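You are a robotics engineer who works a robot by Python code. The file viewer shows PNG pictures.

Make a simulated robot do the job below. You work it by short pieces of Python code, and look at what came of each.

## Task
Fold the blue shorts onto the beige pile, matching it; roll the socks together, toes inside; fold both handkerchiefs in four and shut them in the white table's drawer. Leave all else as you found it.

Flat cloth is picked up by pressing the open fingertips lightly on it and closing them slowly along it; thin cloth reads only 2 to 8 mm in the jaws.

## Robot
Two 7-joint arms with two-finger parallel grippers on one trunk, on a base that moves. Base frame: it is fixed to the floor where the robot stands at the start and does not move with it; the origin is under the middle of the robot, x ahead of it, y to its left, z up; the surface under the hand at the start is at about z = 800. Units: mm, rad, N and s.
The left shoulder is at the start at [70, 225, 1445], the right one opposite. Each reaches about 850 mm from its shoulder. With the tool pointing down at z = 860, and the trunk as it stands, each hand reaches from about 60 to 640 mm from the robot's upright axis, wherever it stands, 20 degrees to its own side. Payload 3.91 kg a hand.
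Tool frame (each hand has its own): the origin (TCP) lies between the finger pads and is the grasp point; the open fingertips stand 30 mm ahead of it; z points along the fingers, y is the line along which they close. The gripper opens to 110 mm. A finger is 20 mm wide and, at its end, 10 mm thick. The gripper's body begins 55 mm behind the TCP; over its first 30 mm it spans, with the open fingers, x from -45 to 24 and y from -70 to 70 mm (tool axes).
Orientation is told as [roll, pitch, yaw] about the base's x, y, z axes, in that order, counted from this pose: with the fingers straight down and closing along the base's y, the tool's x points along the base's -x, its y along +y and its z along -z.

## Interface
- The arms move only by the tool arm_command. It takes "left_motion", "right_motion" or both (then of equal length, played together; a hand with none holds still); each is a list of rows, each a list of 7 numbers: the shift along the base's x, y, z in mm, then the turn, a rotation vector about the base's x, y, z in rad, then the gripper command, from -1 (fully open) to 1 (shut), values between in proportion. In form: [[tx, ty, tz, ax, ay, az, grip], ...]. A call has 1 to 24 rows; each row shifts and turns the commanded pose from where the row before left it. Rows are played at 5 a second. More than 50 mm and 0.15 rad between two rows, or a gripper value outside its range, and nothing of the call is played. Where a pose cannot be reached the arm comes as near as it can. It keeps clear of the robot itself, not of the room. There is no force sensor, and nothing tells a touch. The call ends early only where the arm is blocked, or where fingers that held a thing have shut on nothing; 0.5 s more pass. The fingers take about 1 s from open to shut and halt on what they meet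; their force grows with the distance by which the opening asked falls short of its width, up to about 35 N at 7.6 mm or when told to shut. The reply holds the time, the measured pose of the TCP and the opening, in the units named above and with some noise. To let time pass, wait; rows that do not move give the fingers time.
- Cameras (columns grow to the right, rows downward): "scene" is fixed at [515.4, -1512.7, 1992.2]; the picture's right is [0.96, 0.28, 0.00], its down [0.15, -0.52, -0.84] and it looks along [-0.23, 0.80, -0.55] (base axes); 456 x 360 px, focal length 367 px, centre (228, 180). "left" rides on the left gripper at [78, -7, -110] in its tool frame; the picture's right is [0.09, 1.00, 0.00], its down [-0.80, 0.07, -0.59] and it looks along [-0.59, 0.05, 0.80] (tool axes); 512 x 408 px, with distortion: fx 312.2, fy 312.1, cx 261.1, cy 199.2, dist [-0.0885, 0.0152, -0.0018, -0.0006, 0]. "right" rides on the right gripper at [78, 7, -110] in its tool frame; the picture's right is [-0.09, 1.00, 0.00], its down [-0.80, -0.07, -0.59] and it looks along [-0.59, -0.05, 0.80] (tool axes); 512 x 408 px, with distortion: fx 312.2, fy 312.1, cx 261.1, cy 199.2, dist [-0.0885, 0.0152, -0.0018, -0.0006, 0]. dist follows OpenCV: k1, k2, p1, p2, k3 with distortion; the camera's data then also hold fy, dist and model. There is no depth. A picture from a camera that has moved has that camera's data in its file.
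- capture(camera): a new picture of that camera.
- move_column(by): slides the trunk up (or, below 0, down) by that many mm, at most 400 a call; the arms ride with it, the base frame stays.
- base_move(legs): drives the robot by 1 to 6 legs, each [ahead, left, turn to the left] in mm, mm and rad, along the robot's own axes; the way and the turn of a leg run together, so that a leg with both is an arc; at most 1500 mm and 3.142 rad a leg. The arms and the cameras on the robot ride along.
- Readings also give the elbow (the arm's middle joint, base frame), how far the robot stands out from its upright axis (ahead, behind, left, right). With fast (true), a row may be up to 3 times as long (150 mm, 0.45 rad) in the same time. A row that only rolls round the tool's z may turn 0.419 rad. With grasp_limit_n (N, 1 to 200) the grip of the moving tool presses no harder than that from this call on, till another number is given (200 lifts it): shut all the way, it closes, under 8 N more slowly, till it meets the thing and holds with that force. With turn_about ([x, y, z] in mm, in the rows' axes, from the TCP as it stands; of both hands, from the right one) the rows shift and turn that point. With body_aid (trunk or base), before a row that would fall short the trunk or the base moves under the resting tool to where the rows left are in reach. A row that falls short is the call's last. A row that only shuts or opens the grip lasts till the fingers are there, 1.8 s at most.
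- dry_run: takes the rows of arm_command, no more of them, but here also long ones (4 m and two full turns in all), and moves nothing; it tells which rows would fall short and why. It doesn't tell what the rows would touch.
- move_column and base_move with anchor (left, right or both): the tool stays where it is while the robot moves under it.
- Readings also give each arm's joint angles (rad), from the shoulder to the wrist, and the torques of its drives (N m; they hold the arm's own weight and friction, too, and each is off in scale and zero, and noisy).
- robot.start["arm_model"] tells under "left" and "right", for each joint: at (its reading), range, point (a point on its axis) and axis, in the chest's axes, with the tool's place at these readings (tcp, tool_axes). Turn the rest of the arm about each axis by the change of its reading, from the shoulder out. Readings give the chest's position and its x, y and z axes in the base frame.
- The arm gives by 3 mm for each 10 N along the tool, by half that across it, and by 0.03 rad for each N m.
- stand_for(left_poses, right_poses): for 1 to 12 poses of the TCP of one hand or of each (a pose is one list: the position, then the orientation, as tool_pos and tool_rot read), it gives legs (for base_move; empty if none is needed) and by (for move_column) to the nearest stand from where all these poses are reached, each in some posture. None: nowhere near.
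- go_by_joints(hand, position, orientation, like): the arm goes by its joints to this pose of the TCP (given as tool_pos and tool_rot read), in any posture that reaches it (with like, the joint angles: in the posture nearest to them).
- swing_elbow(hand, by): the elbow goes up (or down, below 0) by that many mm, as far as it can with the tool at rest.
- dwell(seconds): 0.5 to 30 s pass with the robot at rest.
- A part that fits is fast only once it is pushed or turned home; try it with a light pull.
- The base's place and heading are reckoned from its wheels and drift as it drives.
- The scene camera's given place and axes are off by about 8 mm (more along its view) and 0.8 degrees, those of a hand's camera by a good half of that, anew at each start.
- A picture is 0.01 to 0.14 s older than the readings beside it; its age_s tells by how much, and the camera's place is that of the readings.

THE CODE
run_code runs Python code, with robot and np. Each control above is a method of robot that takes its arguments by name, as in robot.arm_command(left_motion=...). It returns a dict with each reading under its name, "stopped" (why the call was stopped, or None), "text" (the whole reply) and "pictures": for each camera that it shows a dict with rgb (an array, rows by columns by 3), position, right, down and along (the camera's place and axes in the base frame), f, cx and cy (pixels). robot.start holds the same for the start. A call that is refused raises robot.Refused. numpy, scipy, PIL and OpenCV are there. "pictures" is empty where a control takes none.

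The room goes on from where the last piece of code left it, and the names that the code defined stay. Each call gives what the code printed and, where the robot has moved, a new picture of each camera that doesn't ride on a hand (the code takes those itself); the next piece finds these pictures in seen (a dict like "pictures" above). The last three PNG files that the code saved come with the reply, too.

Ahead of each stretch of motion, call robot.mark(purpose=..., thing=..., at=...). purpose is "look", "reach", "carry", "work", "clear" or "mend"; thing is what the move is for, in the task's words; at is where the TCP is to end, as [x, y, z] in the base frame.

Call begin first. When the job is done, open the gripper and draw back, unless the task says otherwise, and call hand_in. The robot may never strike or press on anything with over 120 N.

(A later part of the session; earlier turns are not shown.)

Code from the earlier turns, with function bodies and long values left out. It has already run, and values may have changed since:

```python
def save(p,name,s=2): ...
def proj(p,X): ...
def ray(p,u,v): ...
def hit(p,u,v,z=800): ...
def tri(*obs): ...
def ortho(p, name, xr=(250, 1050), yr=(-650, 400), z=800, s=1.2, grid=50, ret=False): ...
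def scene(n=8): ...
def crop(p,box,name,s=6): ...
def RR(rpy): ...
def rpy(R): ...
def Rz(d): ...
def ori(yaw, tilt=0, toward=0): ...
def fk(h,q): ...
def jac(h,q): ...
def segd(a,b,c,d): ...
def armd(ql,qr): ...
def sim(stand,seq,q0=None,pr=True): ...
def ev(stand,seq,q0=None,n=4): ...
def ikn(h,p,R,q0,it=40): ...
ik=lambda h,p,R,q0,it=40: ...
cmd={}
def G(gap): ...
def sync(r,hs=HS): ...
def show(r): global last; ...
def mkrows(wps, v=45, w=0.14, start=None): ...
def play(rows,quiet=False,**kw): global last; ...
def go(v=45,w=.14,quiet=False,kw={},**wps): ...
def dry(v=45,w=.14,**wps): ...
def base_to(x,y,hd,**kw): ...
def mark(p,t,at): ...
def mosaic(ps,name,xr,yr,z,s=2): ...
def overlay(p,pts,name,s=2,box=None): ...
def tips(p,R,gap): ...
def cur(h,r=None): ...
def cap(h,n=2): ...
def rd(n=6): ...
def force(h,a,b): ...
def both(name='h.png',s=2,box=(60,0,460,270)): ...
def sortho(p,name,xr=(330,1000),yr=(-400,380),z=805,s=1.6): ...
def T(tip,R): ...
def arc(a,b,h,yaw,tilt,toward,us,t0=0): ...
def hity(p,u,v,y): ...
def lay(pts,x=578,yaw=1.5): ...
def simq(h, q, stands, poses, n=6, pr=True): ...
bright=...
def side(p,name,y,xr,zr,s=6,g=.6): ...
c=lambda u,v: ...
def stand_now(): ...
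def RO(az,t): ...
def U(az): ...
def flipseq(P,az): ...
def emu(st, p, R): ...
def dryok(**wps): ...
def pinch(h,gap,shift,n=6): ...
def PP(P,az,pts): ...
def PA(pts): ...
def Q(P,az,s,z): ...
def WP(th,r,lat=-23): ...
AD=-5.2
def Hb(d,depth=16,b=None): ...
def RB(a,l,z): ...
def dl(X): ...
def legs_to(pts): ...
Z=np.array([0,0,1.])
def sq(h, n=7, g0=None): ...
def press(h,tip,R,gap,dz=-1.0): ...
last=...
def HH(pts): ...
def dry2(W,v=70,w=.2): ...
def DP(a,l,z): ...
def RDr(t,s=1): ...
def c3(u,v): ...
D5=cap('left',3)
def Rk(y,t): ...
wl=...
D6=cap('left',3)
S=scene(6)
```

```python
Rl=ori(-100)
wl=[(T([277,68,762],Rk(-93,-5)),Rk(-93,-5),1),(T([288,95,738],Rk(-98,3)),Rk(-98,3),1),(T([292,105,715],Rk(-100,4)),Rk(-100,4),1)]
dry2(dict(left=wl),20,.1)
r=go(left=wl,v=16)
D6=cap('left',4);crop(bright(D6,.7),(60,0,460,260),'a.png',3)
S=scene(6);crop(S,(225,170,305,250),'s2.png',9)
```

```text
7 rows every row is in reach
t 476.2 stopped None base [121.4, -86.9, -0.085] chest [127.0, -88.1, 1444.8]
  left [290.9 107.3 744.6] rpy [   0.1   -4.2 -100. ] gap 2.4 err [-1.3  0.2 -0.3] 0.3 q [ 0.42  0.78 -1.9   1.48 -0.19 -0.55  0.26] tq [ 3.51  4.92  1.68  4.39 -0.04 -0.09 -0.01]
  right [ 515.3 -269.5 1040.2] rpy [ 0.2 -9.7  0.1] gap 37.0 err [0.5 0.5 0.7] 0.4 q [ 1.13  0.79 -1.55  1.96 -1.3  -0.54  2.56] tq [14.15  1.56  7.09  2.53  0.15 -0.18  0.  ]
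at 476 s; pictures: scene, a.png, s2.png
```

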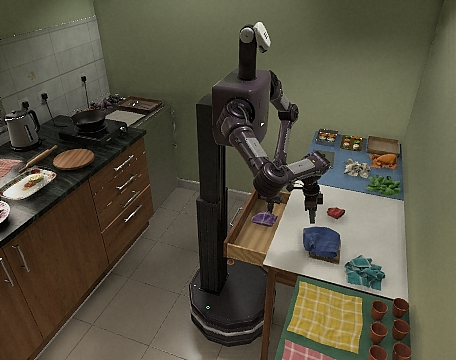

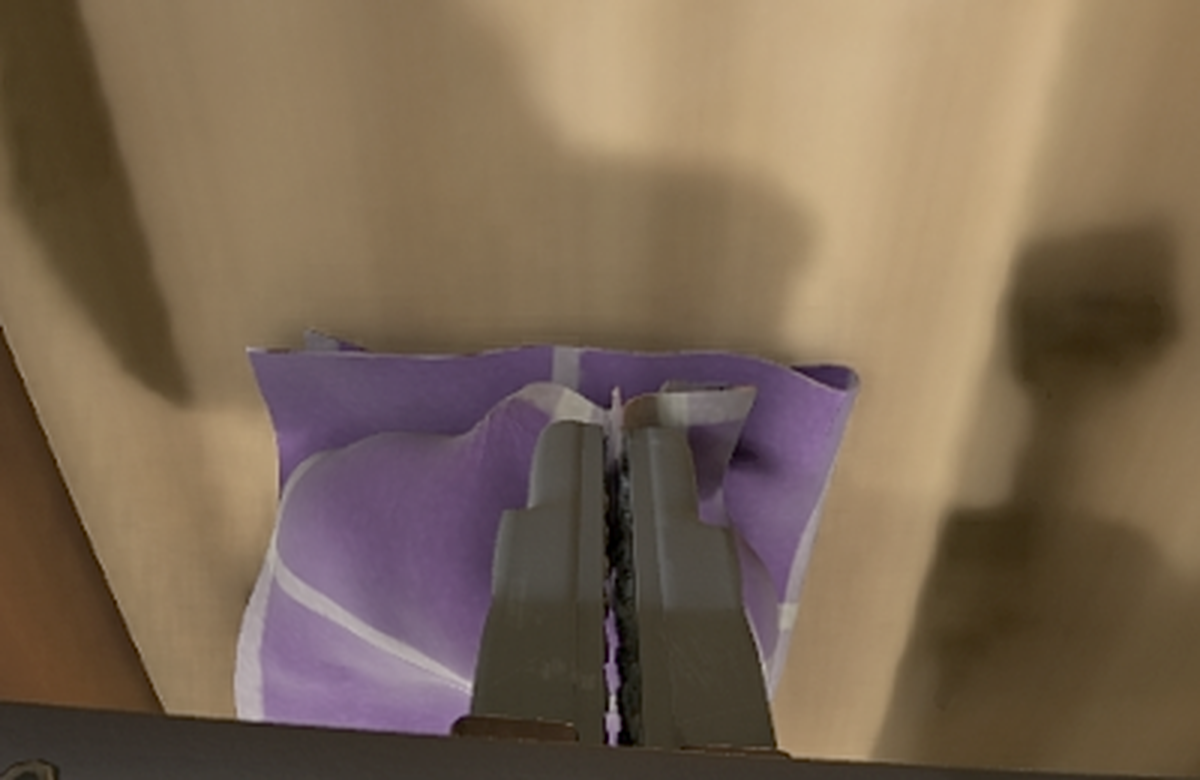

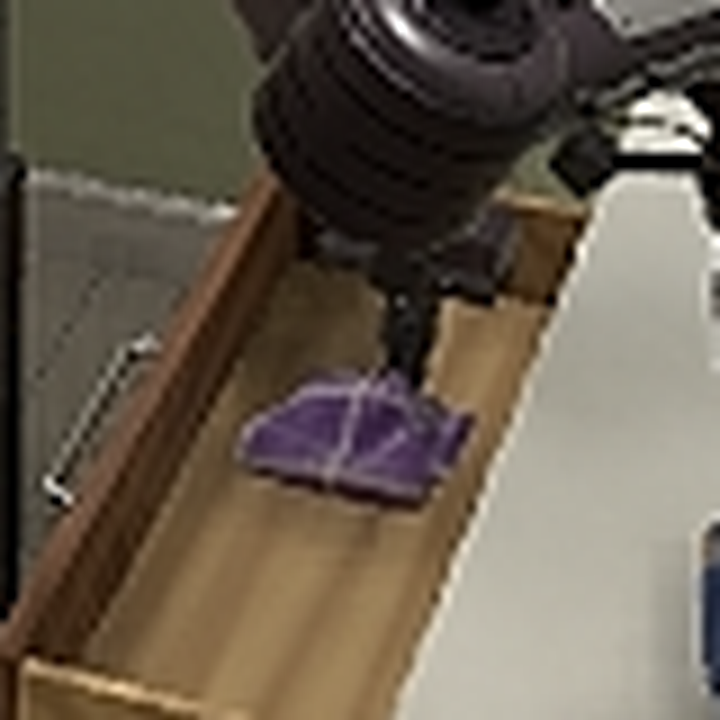

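```python
wl=[(T([275,85,755],Rk(-100,-4)),Rk(-100,-4),1),(T([252,92,765],Rk(-104,-10)),Rk(-104,-10),1),(T([248,112,748],Rk(-106,-10)),Rk(-106,-10),1)]
dry2(dict(left=wl),20,.1)
mark('mend','handkerchiefs',wl[-1][0]);r=go(left=wl,v=18)
D7=cap('left',4);crop(bright(D7,.7),(60,0,460,260),'a.png',3)
ortho(bright(D7,.7),'o.png',(150,390),(-20,200),690,4)
S=scene(6);crop(S,(225,170,305,250),'s2.png',9)
```

```text
7 rows every row is in reach
t 478.5 stopped None base [121.4, -86.9, -0.085] chest [126.7, -88.3, 1444.2]
  left [246.7 107.3 777.3] rpy [  -1.8    9.8 -106.1] gap 2.4 err [-0.8  0.5 -0.2] 0.1 q [ 0.41  0.73 -1.95  1.62 -0.34 -0.96  0.33] tq [ 2.41  2.95  1.21  4.84 -0.27 -0.23  0.  ]
  right [ 515.2 -269.7 1040.1] rpy [ 0.2 -9.7  0.1] gap 37.0 err [0.4 0.3 0.6] 0.4 q [ 1.13  0.79 -1.55  1.96 -1.3  -0.54  2.57] tq [14.05  1.68  7.28  2.35  0.15 -0.1   0.  ]
at 478 s; pictures: scene, a.png, o.png, s2.png
```

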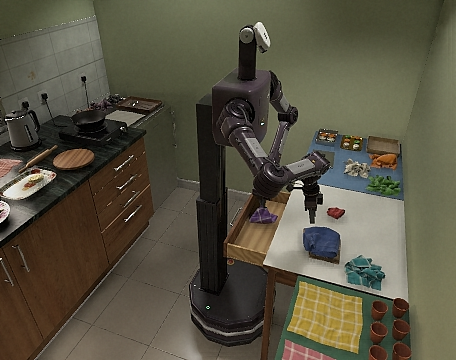

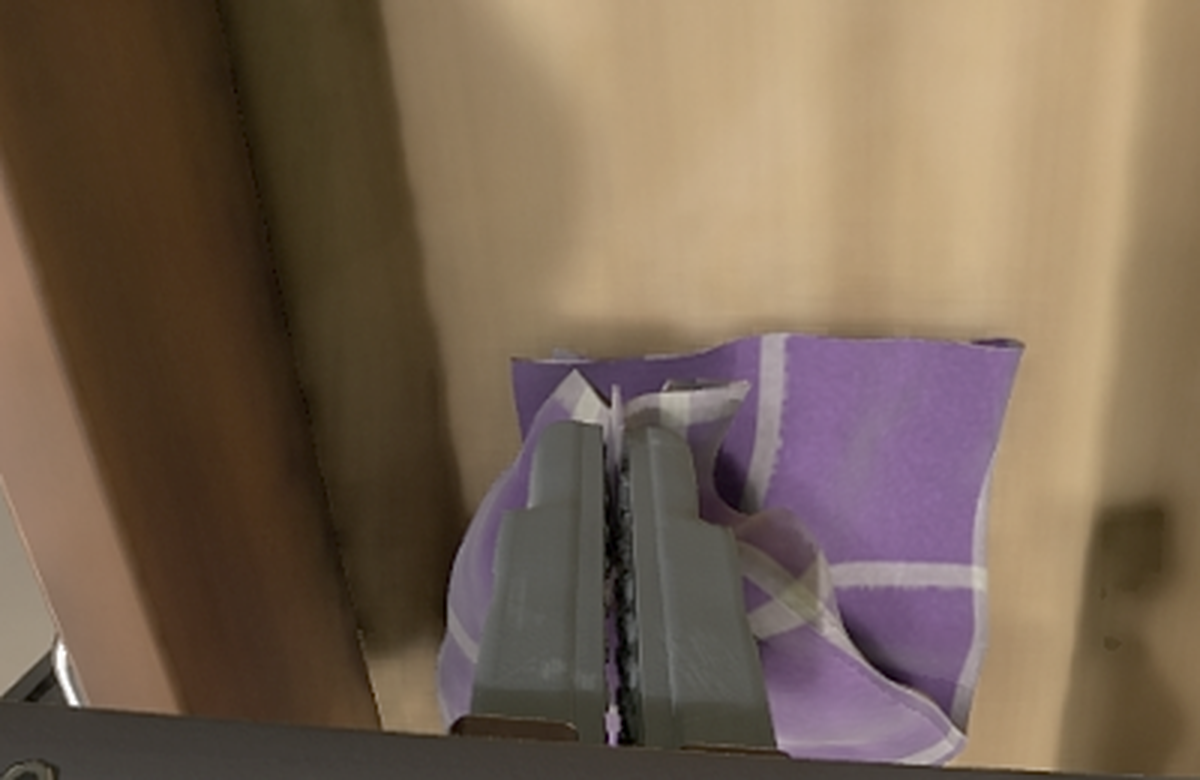

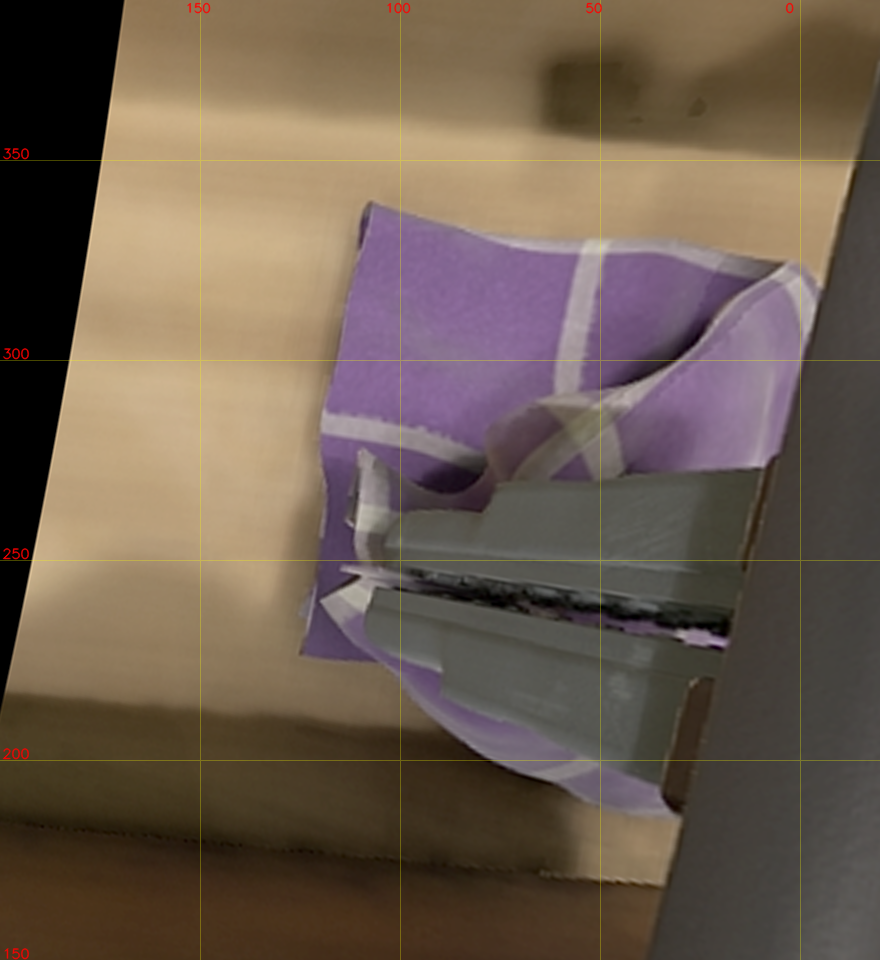

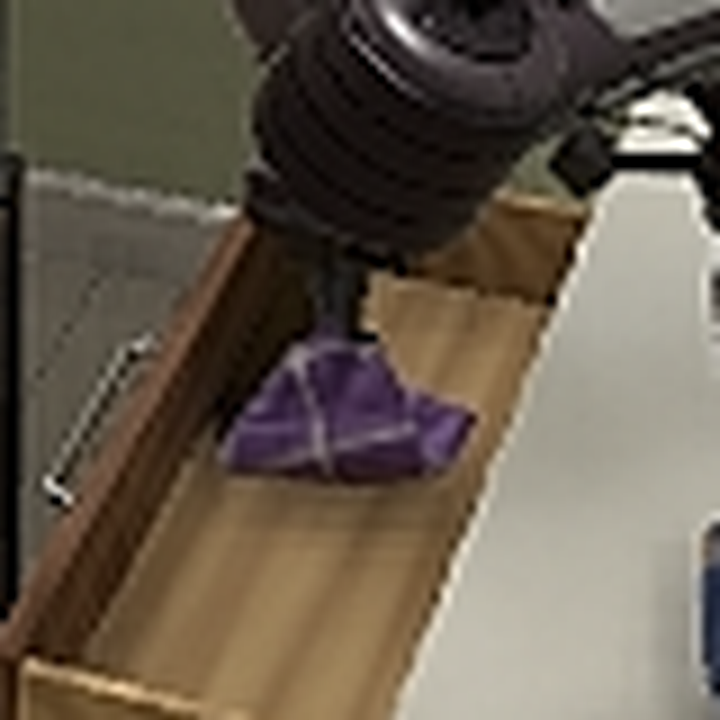

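```python
def Wk(x,y,z,yaw,t,g=1,*n): R=Rk(yaw,t);return (T([x,y,z],R),R,g)+n
wl=[Wk(268,62,785,-100,-10),Wk(272,0,797,-98,-16),Wk(268,-60,772,-97,-26),Wk(264,-100,730,-97,-34),Wk(262,-118,702,-97,-38)]
dry2(dict(left=wl),30,.1)
mark('mend','handkerchiefs',wl[-1][0]);r=go(left=wl,v=24)
D7=cap('left',4);crop(bright(D7,.7),(60,0,460,260),'a.png',3)
S=scene(6);crop(S,(225,180,305,260),'s2.png',9)
```

```text
14 rows left hand would fall short: row 11, 12, 13, 14 (row 11: the arm would meet the robot's body; short by 5.0 mm and 0.017 rad; no clear posture reaches the last pose from here; it does with the base 0.0 mm ahead and -200.0 to the left; it does with the tool turned by [-0.524, 0.052, 0.017] rad about the base axes; with body_aid the robot looks for a place from which the rows are in reach)
t 481.2 stopped None base [121.4, -86.9, -0.085] chest [126.4, -89.7, 1444.3]
  left [263.4 -99.  772.7] rpy [ -1.   30.8 -97.4] gap 2.2 err [ 3.1 37.4 47.1] 7.2 q [ 0.17 -0.1  -1.45  0.84 -0.71 -1.48  0.49] tq [ 2.44 -7.57  1.26  5.37 -0.42 -0.46 -0.03]
  right [ 515.  -270.  1040.1] rpy [ 0.2 -9.7  0.2] gap 37.0 err [0.2 0.  0.6] 0.4 q [ 1.13  0.79 -1.55  1.96 -1.3  -0.54  2.57] tq [14.12  2.08  7.2   2.46  0.21 -0.07 -0.04]
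at 481 s; pictures: scene, a.png, s2.png
```

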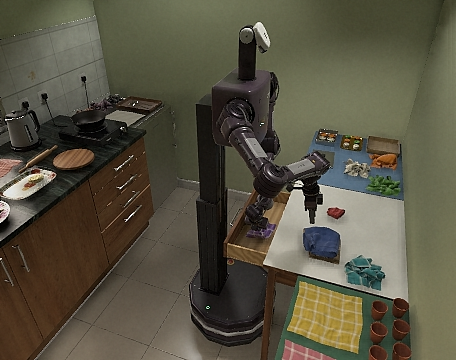

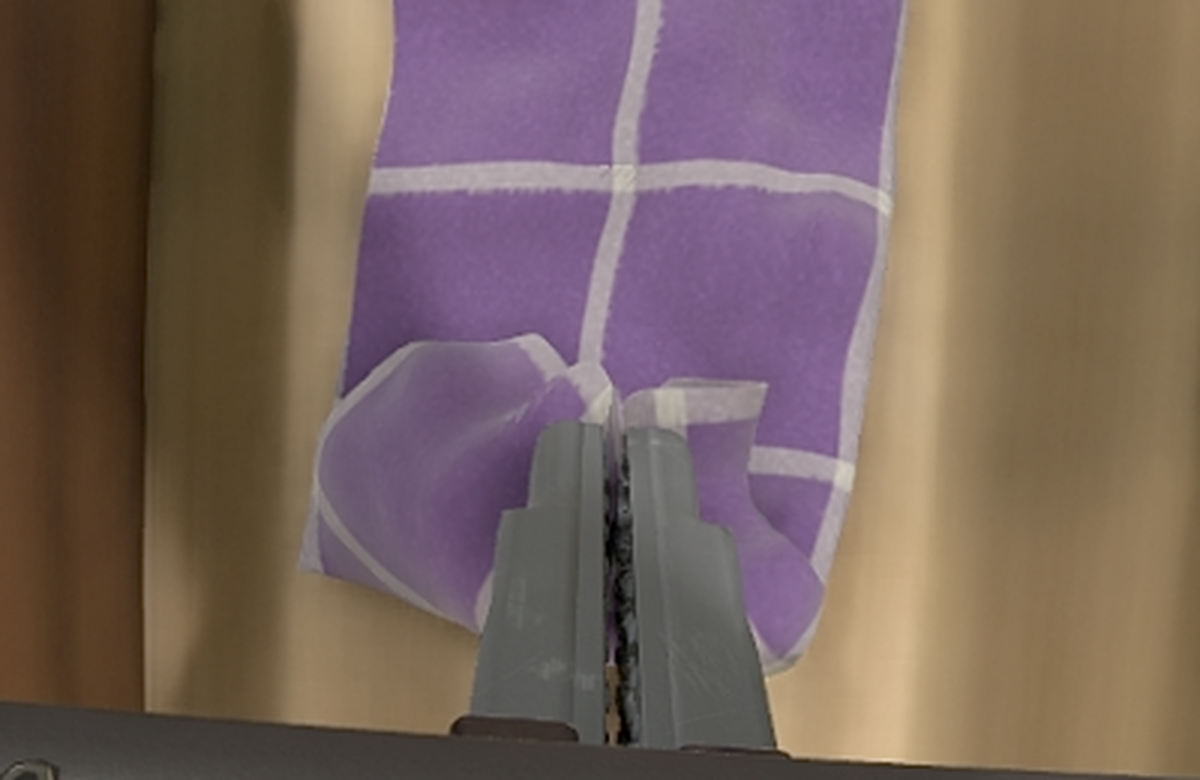

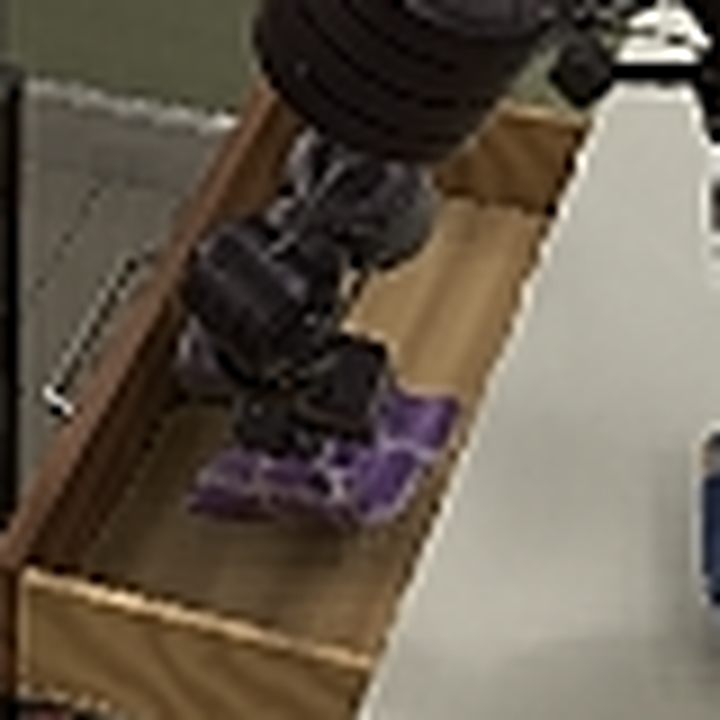

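```python
sync(last,['left'])
def safe(v=45,w=.14,quiet=False,**W):
    rows=mkrows(W,v,w);n=len(next(iter(rows.values())))
    rr=rows if n<=24 else mkrows({h:[x[:3] if x is not None else None for x in W[h]] for h in W},v*n/20,w*n/20)
    t=robot.dry_run(**{h+'_motion':rr[h][:24] for h in rr})['text']
    if not t.startswith('every'): print('NOT RUN:',t);return None
    r=go(v=v,w=w,quiet=quiet,**W)
    for h in W:
        if np.linalg.norm(np.array(r[h+'_tool_pos'])-cmd[h][0])>12: print('off by much:',r['text'][-300:]);sync(r,[h])
    return r
wl=[Wk(264,-112,738,-97,-20),Wk(262,-140,716,-97,-10)]
r=safe(left=wl,v=20)
if r:
    D7=cap('left',3);crop(bright(D7,.7),(60,0,460,260),'b.png',3)
    r=safe(left=[Wk(262,-140,716,-97,-10,G(40),4),Wk(262,-142,740,-97,-8,G(44)),Wk(266,-60,815,-97,0,G(50))],v=30)
    D8=cap('left',4);crop(bright(D8,.7),(60,0,460,260),'a.png',3)
    S=scene(6);crop(S,(225,190,305,270),'s2.png',9)
```

```text
t 482.6 stopped None base [121.4, -86.9, -0.085] chest [126.7, -90.0, 1443.9]
  left [ 261.8 -145.7  746.1] rpy [ -0.2   9.8 -96.8] gap 2.2 err [ 0.3 -0.5  0.6] 0.3 q [ 0.26 -0.03 -1.65  0.95 -0.57 -1.06  0.51] tq [ 3.21 -7.17  2.19  5.79 -0.27 -0.29 -0.01]
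  right [ 515.1 -270.6 1040. ] rpy [ 0.2 -9.7  0.1] gap 37.0 err [ 0.3 -0.6  0.5] 0.4 q [ 1.13  0.79 -1.55  1.96 -1.3  -0.54  2.57] tq [13.84  1.83  7.17  2.31  0.18 -0.09 -0.02]
t 486.7 stopped None base [121.4, -86.9, -0.085] chest [126.7, -88.9, 1444.4]
  left [266.3 -60.  844.7] rpy [  0.1   0.  -96.9] gap 50.4 err [ 0.3 -0.  -0.3] 0.2 q [ 0.31  0.51 -1.6   1.72 -0.68 -1.11  0.63] tq [ 3.96 -1.21  2.19  6.52  0.03  0.04 -0.02]
  right [ 515.1 -270.  1040.1] rpy [ 0.2 -9.7  0.1] gap 37.0 err [0.3 0.  0.6] 0.4 q [ 1.13  0.79 -1.55  1.96 -1.3  -0.54  2.57] tq [14.35  1.52  7.29  2.37  0.13 -0.12  0.01]
at 487 s; pictures: scene, b.png, a.png, s2.png
```

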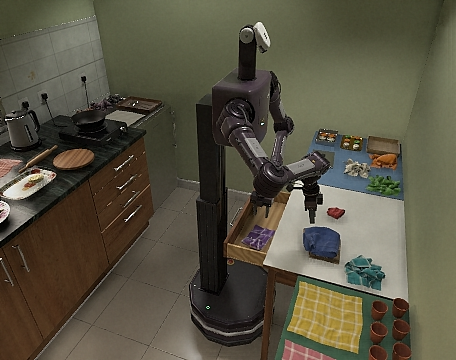

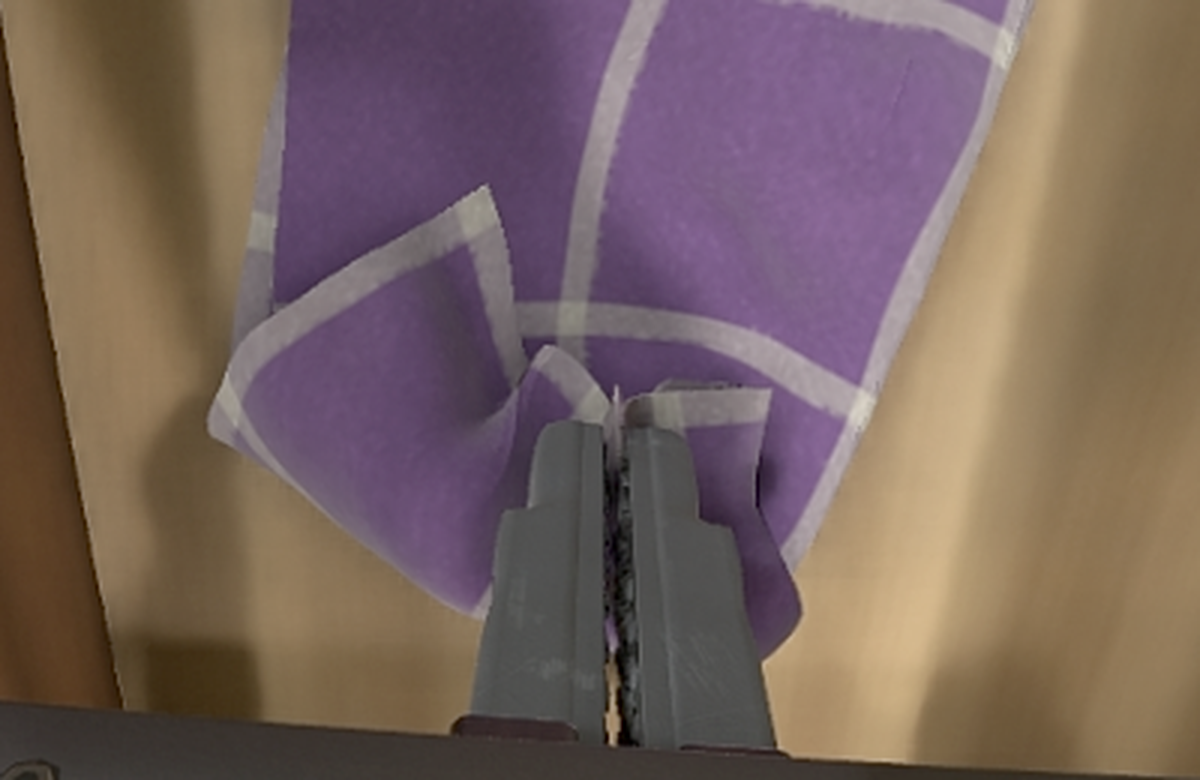

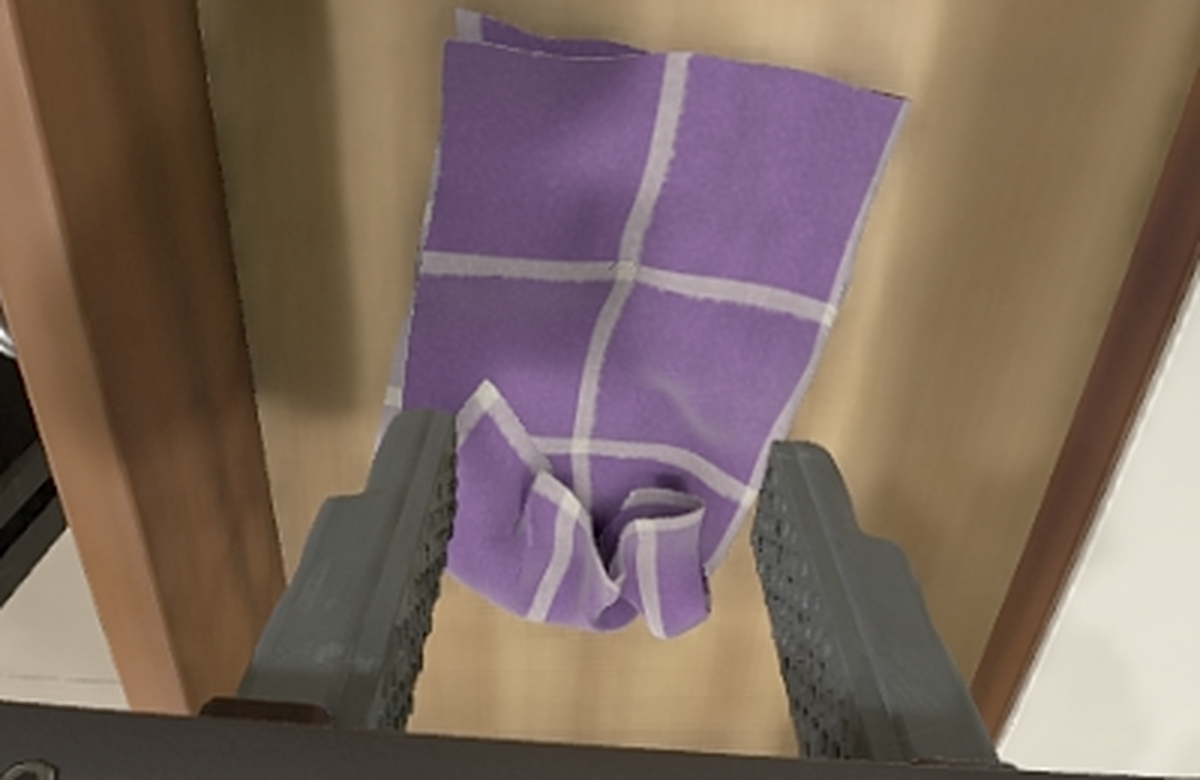

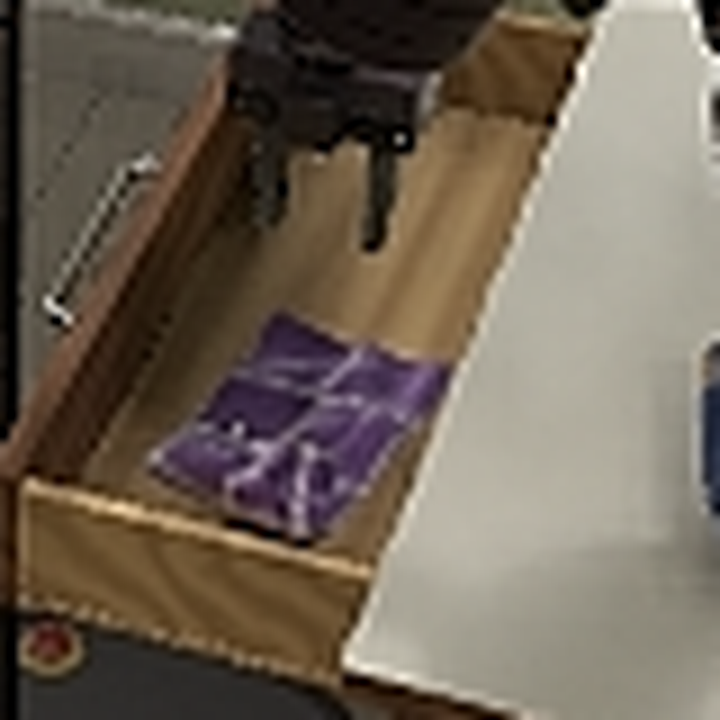

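```python
A=hit(D8,60+445/3,42/3,690);B=hit(D8,60+908/3,98/3,690);M=hit(D8,60+678/3,54/3,690);print(A,B,M,hit(D8,60+457/3,10/3,688))
ae=np.degrees(np.arctan2(*(B-A)[1::-1]));print(ae)
Rl=ori(ae);pe=(A+B)/2*.5+M*.5-U(ae+90)*27;pe[2]=687.5;print(pe)
mark('mend','handkerchiefs',T(pe,Rl))
r0=safe(left=[(T(pe+Z*60,ori(ae-25)),ori(ae-25),G(42)),(T(pe+Z*25,Rl),Rl,G(42)),(T(pe+Z*10,Rl),Rl,G(42))])
if r0:
    r1=press('left',pe,Rl,42,-0.7)
    D9=cap('left',4);crop(bright(D9,.7),(60,0,460,260),'a.png',3)
```

```text
[228.    -3.19 690.  ] [345.86 -19.3  690.  ] [286.18  -8.04 690.  ] [231.53   3.68 688.  ]
-7.782430655956701
[282.9 -36.4 687.5]
t 490.1 stopped None base [121.4, -86.9, -0.085] chest [126.4, -89.2, 1444.0]
  left [283.  -36.9 727.4] rpy [ 0.   0.  -7.7] gap 41.4 err [ 0.1 -0.5 -0.1] 0.1 q [-0.05  0.38 -1.24  1.27 -0.11 -0.89  1.3 ] tq [ 0.81 -0.55  0.2   6.13 -0.03 -0.12 -0.06]
  right [ 515.3 -270.3 1040. ] rpy [ 0.2 -9.7  0.1] gap 37.0 err [ 0.5 -0.3  0.5] 0.4 q [ 1.13  0.79 -1.55  1.96 -1.3  -0.54  2.57] tq [13.97  1.89  7.26  2.85  0.14 -0.17  0.01]
t 491.0 stopped None base [121.4, -86.9, -0.085] chest [126.1, -89.2, 1443.8]
  left [283.1 -36.2 717.7] rpy [ 0.   0.  -7.8] gap 41.4 err [ 0.3 -0.3  0.8] 0.0 q [-0.03  0.36 -1.26  1.22 -0.12 -0.86  1.32] tq [ 1.89 -0.66  1.18  5.03 -0.02  0.02 -0.03]
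  right [ 515.  -270.3 1040.2] rpy [ 0.2 -9.7  0.1] gap 37.0 err [ 0.2 -0.3  0.7] 0.4 q [ 1.13  0.79 -1.55  1.96 -1.3  -0.54  2.57] tq [14.03  1.83  7.25  2.58  0.21 -0.14 -0.04]
[ 2.44 -1.55 -7.35]
at 491 s; pictures: scene, a.png
```

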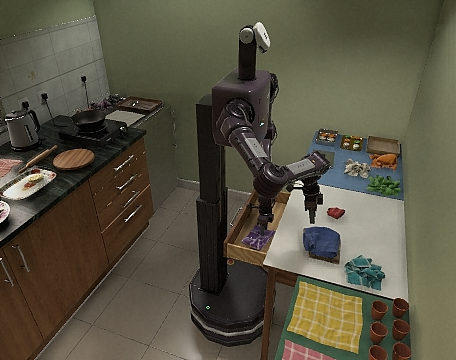

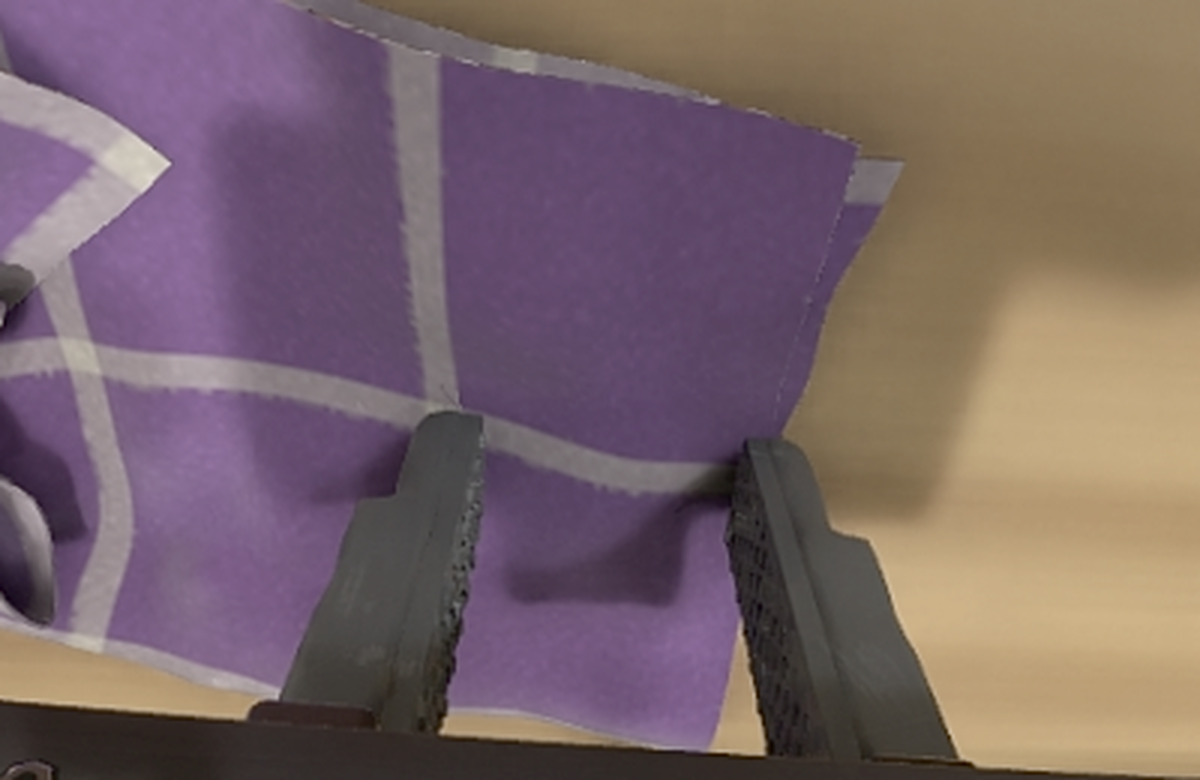

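```python
r1=go(left=[(None,None,G(14),7),(None,None,1,3),(None,None,1,3)]);print(force('left',r0,r1))
D9=cap('left',4);crop(bright(D9,.7),(60,0,460,260),'a.png',3)
```

```text
t 495.8 stopped None base [121.4, -86.9, -0.085] chest [126.1, -89.2, 1443.8]
  left [283.7 -36.2 717.5] rpy [ 0.2 -0.1 -7.6] gap 8.4 err [ 0.9 -0.3  0.6] 0.3 q [-0.03  0.36 -1.26  1.22 -0.11 -0.87  1.32] tq [ 1.05 -0.85  0.53  4.83 -0.04  0.03 -0.02]
  right [ 515.  -270.3 1040.1] rpy [ 0.2 -9.7  0.1] gap 37.0 err [ 0.2 -0.3  0.6] 0.4 q [ 1.13  0.79 -1.55  1.96 -1.3  -0.54  2.57] tq [14.08  1.81  7.4   2.67  0.13 -0.14 -0.01]
[ 1.41 -2.07 -8.58]
at 496 s; pictures: scene, a.png
```

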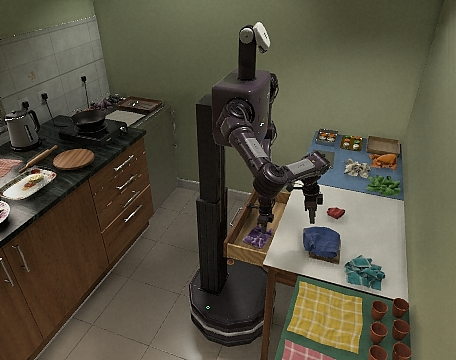

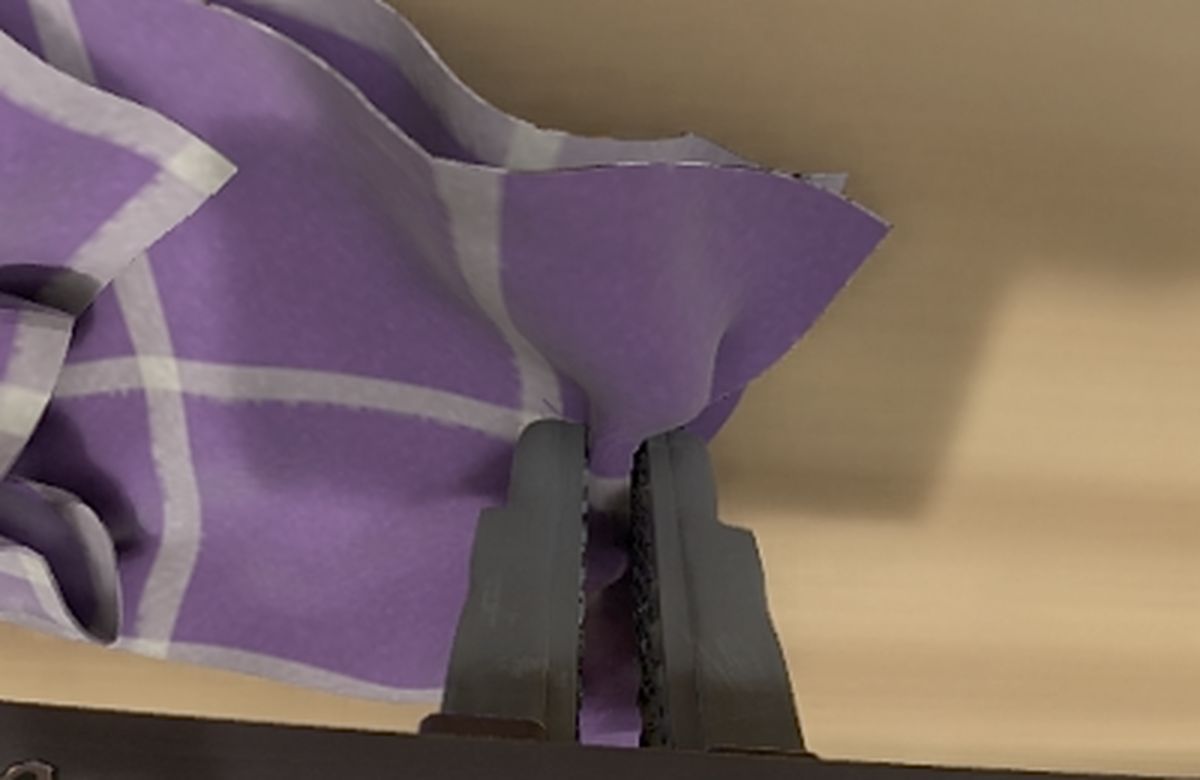

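```python
Rt=ori(ae,12,ae+90)
r1=go(left=[(T(pe+Z*1.5,Rl),Rl,G(14),2),(T(pe+Z*3.2,Rt),Rt,G(14),2),(None,None,1,2),(None,None,1,2)])
D9=cap('left',4);crop(bright(D9,.7),(60,0,460,260),'a.png',3)
```

```text
t 498.1 stopped None base [121.4, -86.9, -0.085] chest [126.3, -88.9, 1443.8]
  left [283.9 -30.1 719.8] rpy [-12.   -0.1  -7.6] gap 8.4 err [ 0.2  0.1 -0.2] 0.2 q [-0.07  0.45 -1.17  1.26 -0.22 -0.61  1.32] tq [ 1.12  0.37  0.7   5.49 -0.12  0.19 -0.03]
  right [ 515.1 -270.  1040.2] rpy [ 0.2 -9.7  0.1] gap 37.0 err [0.3 0.  0.7] 0.4 q [ 1.13  0.79 -1.55  1.96 -1.3  -0.54  2.57] tq [14.12  1.76  7.21  2.43  0.16 -0.14  0.  ]
at 498 s; pictures: scene, a.png
```

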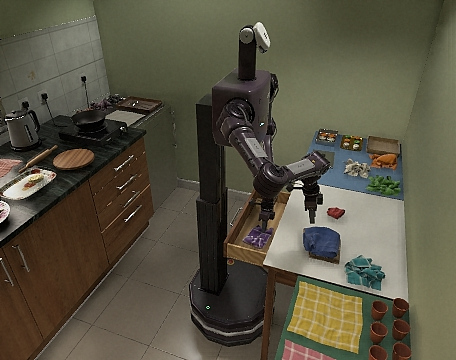

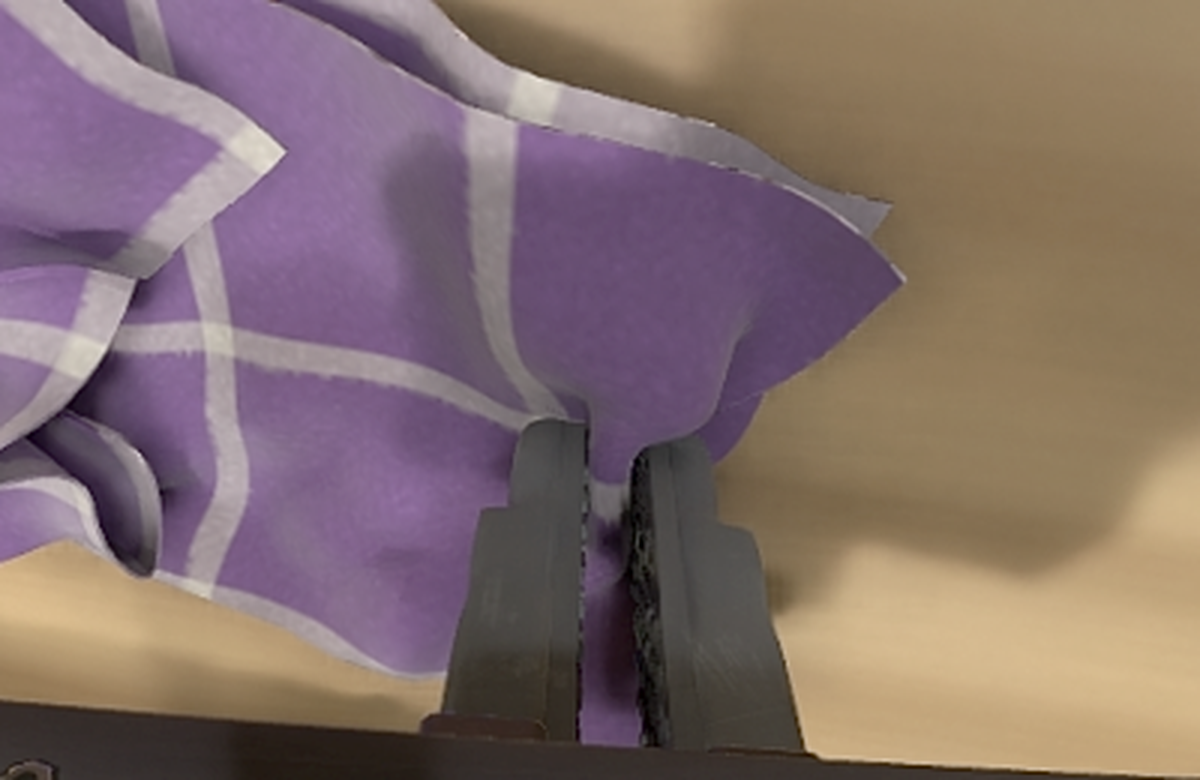

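```python
R1_=ori(AD,8,AD+90)
r=safe(left=[(T(pe+[0,0,25],Rt),Rt,1),(T(DP(272,30,800),R1_),R1_,1),(T(DP(266,130,885),R1_),R1_,1),(T(DP(266,190,915),R1_),R1_,1)],v=22)
D9=cap('left',1);crop(bright(D9,.7),(60,0,460,260),'a.png',3)
S=scene(6);crop(S,(225,160,305,250),'s2.png',9)
```

```text
t 502.3 stopped None base [121.4, -86.9, -0.085] chest [126.5, -87.3, 1443.8]
  left [283.1 169.3 944.8] rpy [-8.2 -0.3 -5.1] gap 8.4 err [0.6 0.  0.1] 0.4 q [-0.38  1.49 -0.89  2.24 -0.36 -0.58  1.75] tq [ 1.55  7.69  1.93  5.16 -0.02  0.02  0.02]
  right [ 515.2 -269.  1040.3] rpy [ 0.1 -9.7  0.1] gap 37.0 err [0.4 1.  0.8] 0.4 q [ 1.13  0.79 -1.55  1.96 -1.3  -0.54  2.57] tq [14.21  1.58  7.05  2.23  0.14 -0.12 -0.03]
at 503 s; pictures: scene, a.png, s2.png
```

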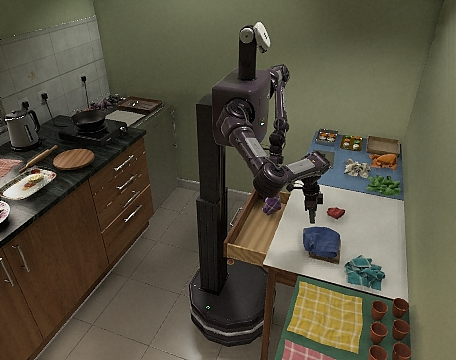

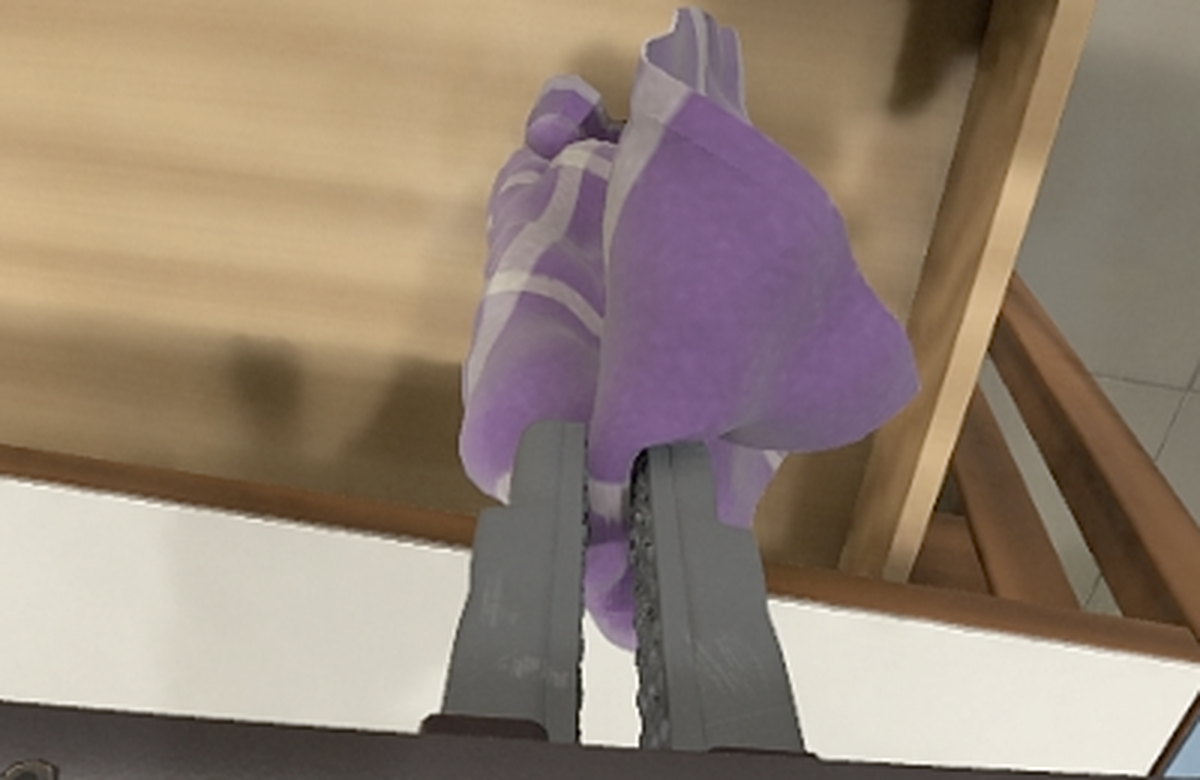

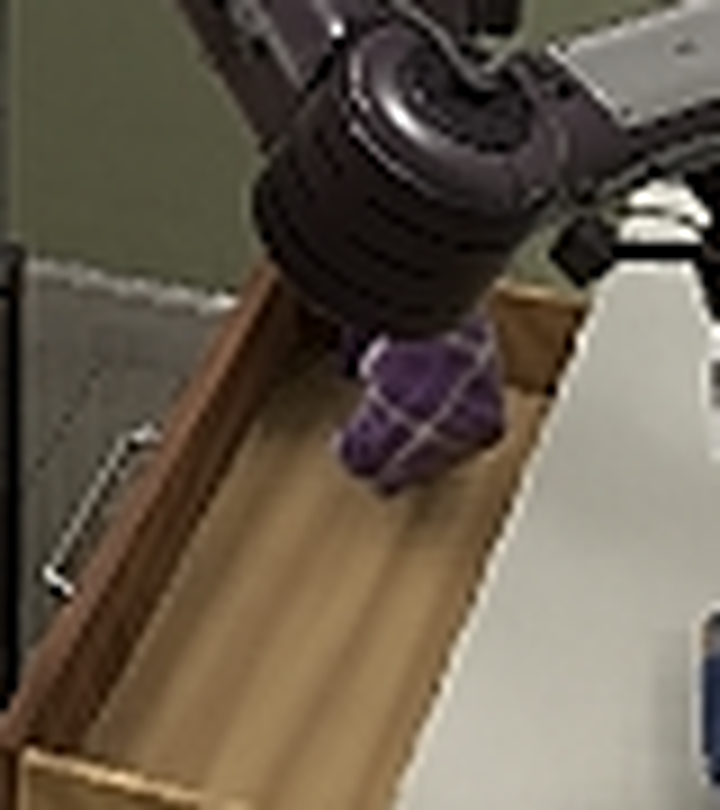

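```python
R1_=ori(AD,0)
Rr=ori(75,22,-105)
wl=[(T(DP(270,200,1000),R1_),R1_,1),(T(DP(360,215,1075),R1_),R1_,1),(T(DP(440,220,1075),R1_),R1_,1)]
wr=[(T([490,-230,1000],ori(30,12,-150)),ori(30,12,-150),G(36)),(T([470,-150,980],ori(60,20,-120)),ori(60,20,-120),G(36)),(T([455,-90,960],Rr),Rr,G(36))]
mark('mend','handkerchiefs',wl[-1][0]);r=safe(left=wl,right=wr,v=25)
if r:
    RP=cap('right',1);crop(bright(RP,.6),(0,0,512,300),'b.png',2)
    D9=cap('left',1);crop(bright(D9,.7),(60,0,460,260),'a.png',2)
    S=scene(2);crop(S,(270,120,370,230),'s2.png',8)
```

```text
NOT RUN: left hand would fall short: row 6, 7, 8 (row 6: joint 4, 5 at its end (1 is at the shoulder); short by 24.0 mm and 0.0 rad; another posture of the arm reaches the last pose; with body_aid the robot looks for a place from which the rows are in reach)
at 503 s; pictures: scene
```

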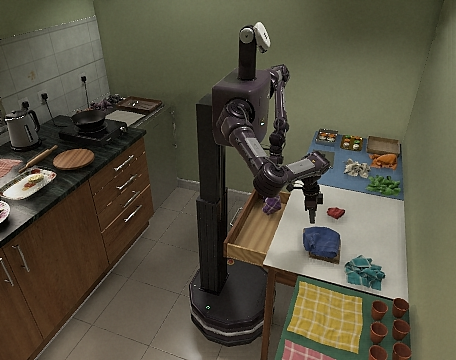

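```python
R1_=ori(AD,12,AD+180)
wl=[(T(DP(305,190,975),ori(AD)),ori(AD),1),(T(DP(385,200,1030),R1_),R1_,1),(T(DP(455,215,1060),R1_),R1_,1)]
r=safe(left=wl,right=wr,v=25)
if r:
    RP=cap('right',1);crop(bright(RP,.6),(0,0,512,300),'b.png',2)
    D9=cap('left',1);crop(bright(D9,.7),(60,0,460,260),'a.png',2)
    S=scene(2);crop(S,(270,120,370,230),'s2.png',8)
```

```text
t 507.0 stopped None base [121.4, -86.9, -0.085] chest [127.4, -86.7, 1444.6]
  left [ 466.8  173.4 1089.5] rpy [  0.  -12.2  -5.1] gap 8.1 err [ 0.4 -0.   0.2] 0.2 q [ 0.11  1.41 -0.48  2.38 -1.26 -0.53  2.32] tq [ 5.14  8.3   6.17  2.76  0.39 -0.24 -0.05]
  right [453.3 -99.6 988.8] rpy [  0.3 -21.6  74.9] gap 37.0 err [1.2 1.3 1. ] 0.5 q [ 1.04  0.55 -1.75  1.9  -0.83 -0.49  1.26] tq [12.58  0.35  6.92  4.2   0.71  0.06  0.  ]
at 508 s; pictures: scene, b.png, a.png, s2.png
```

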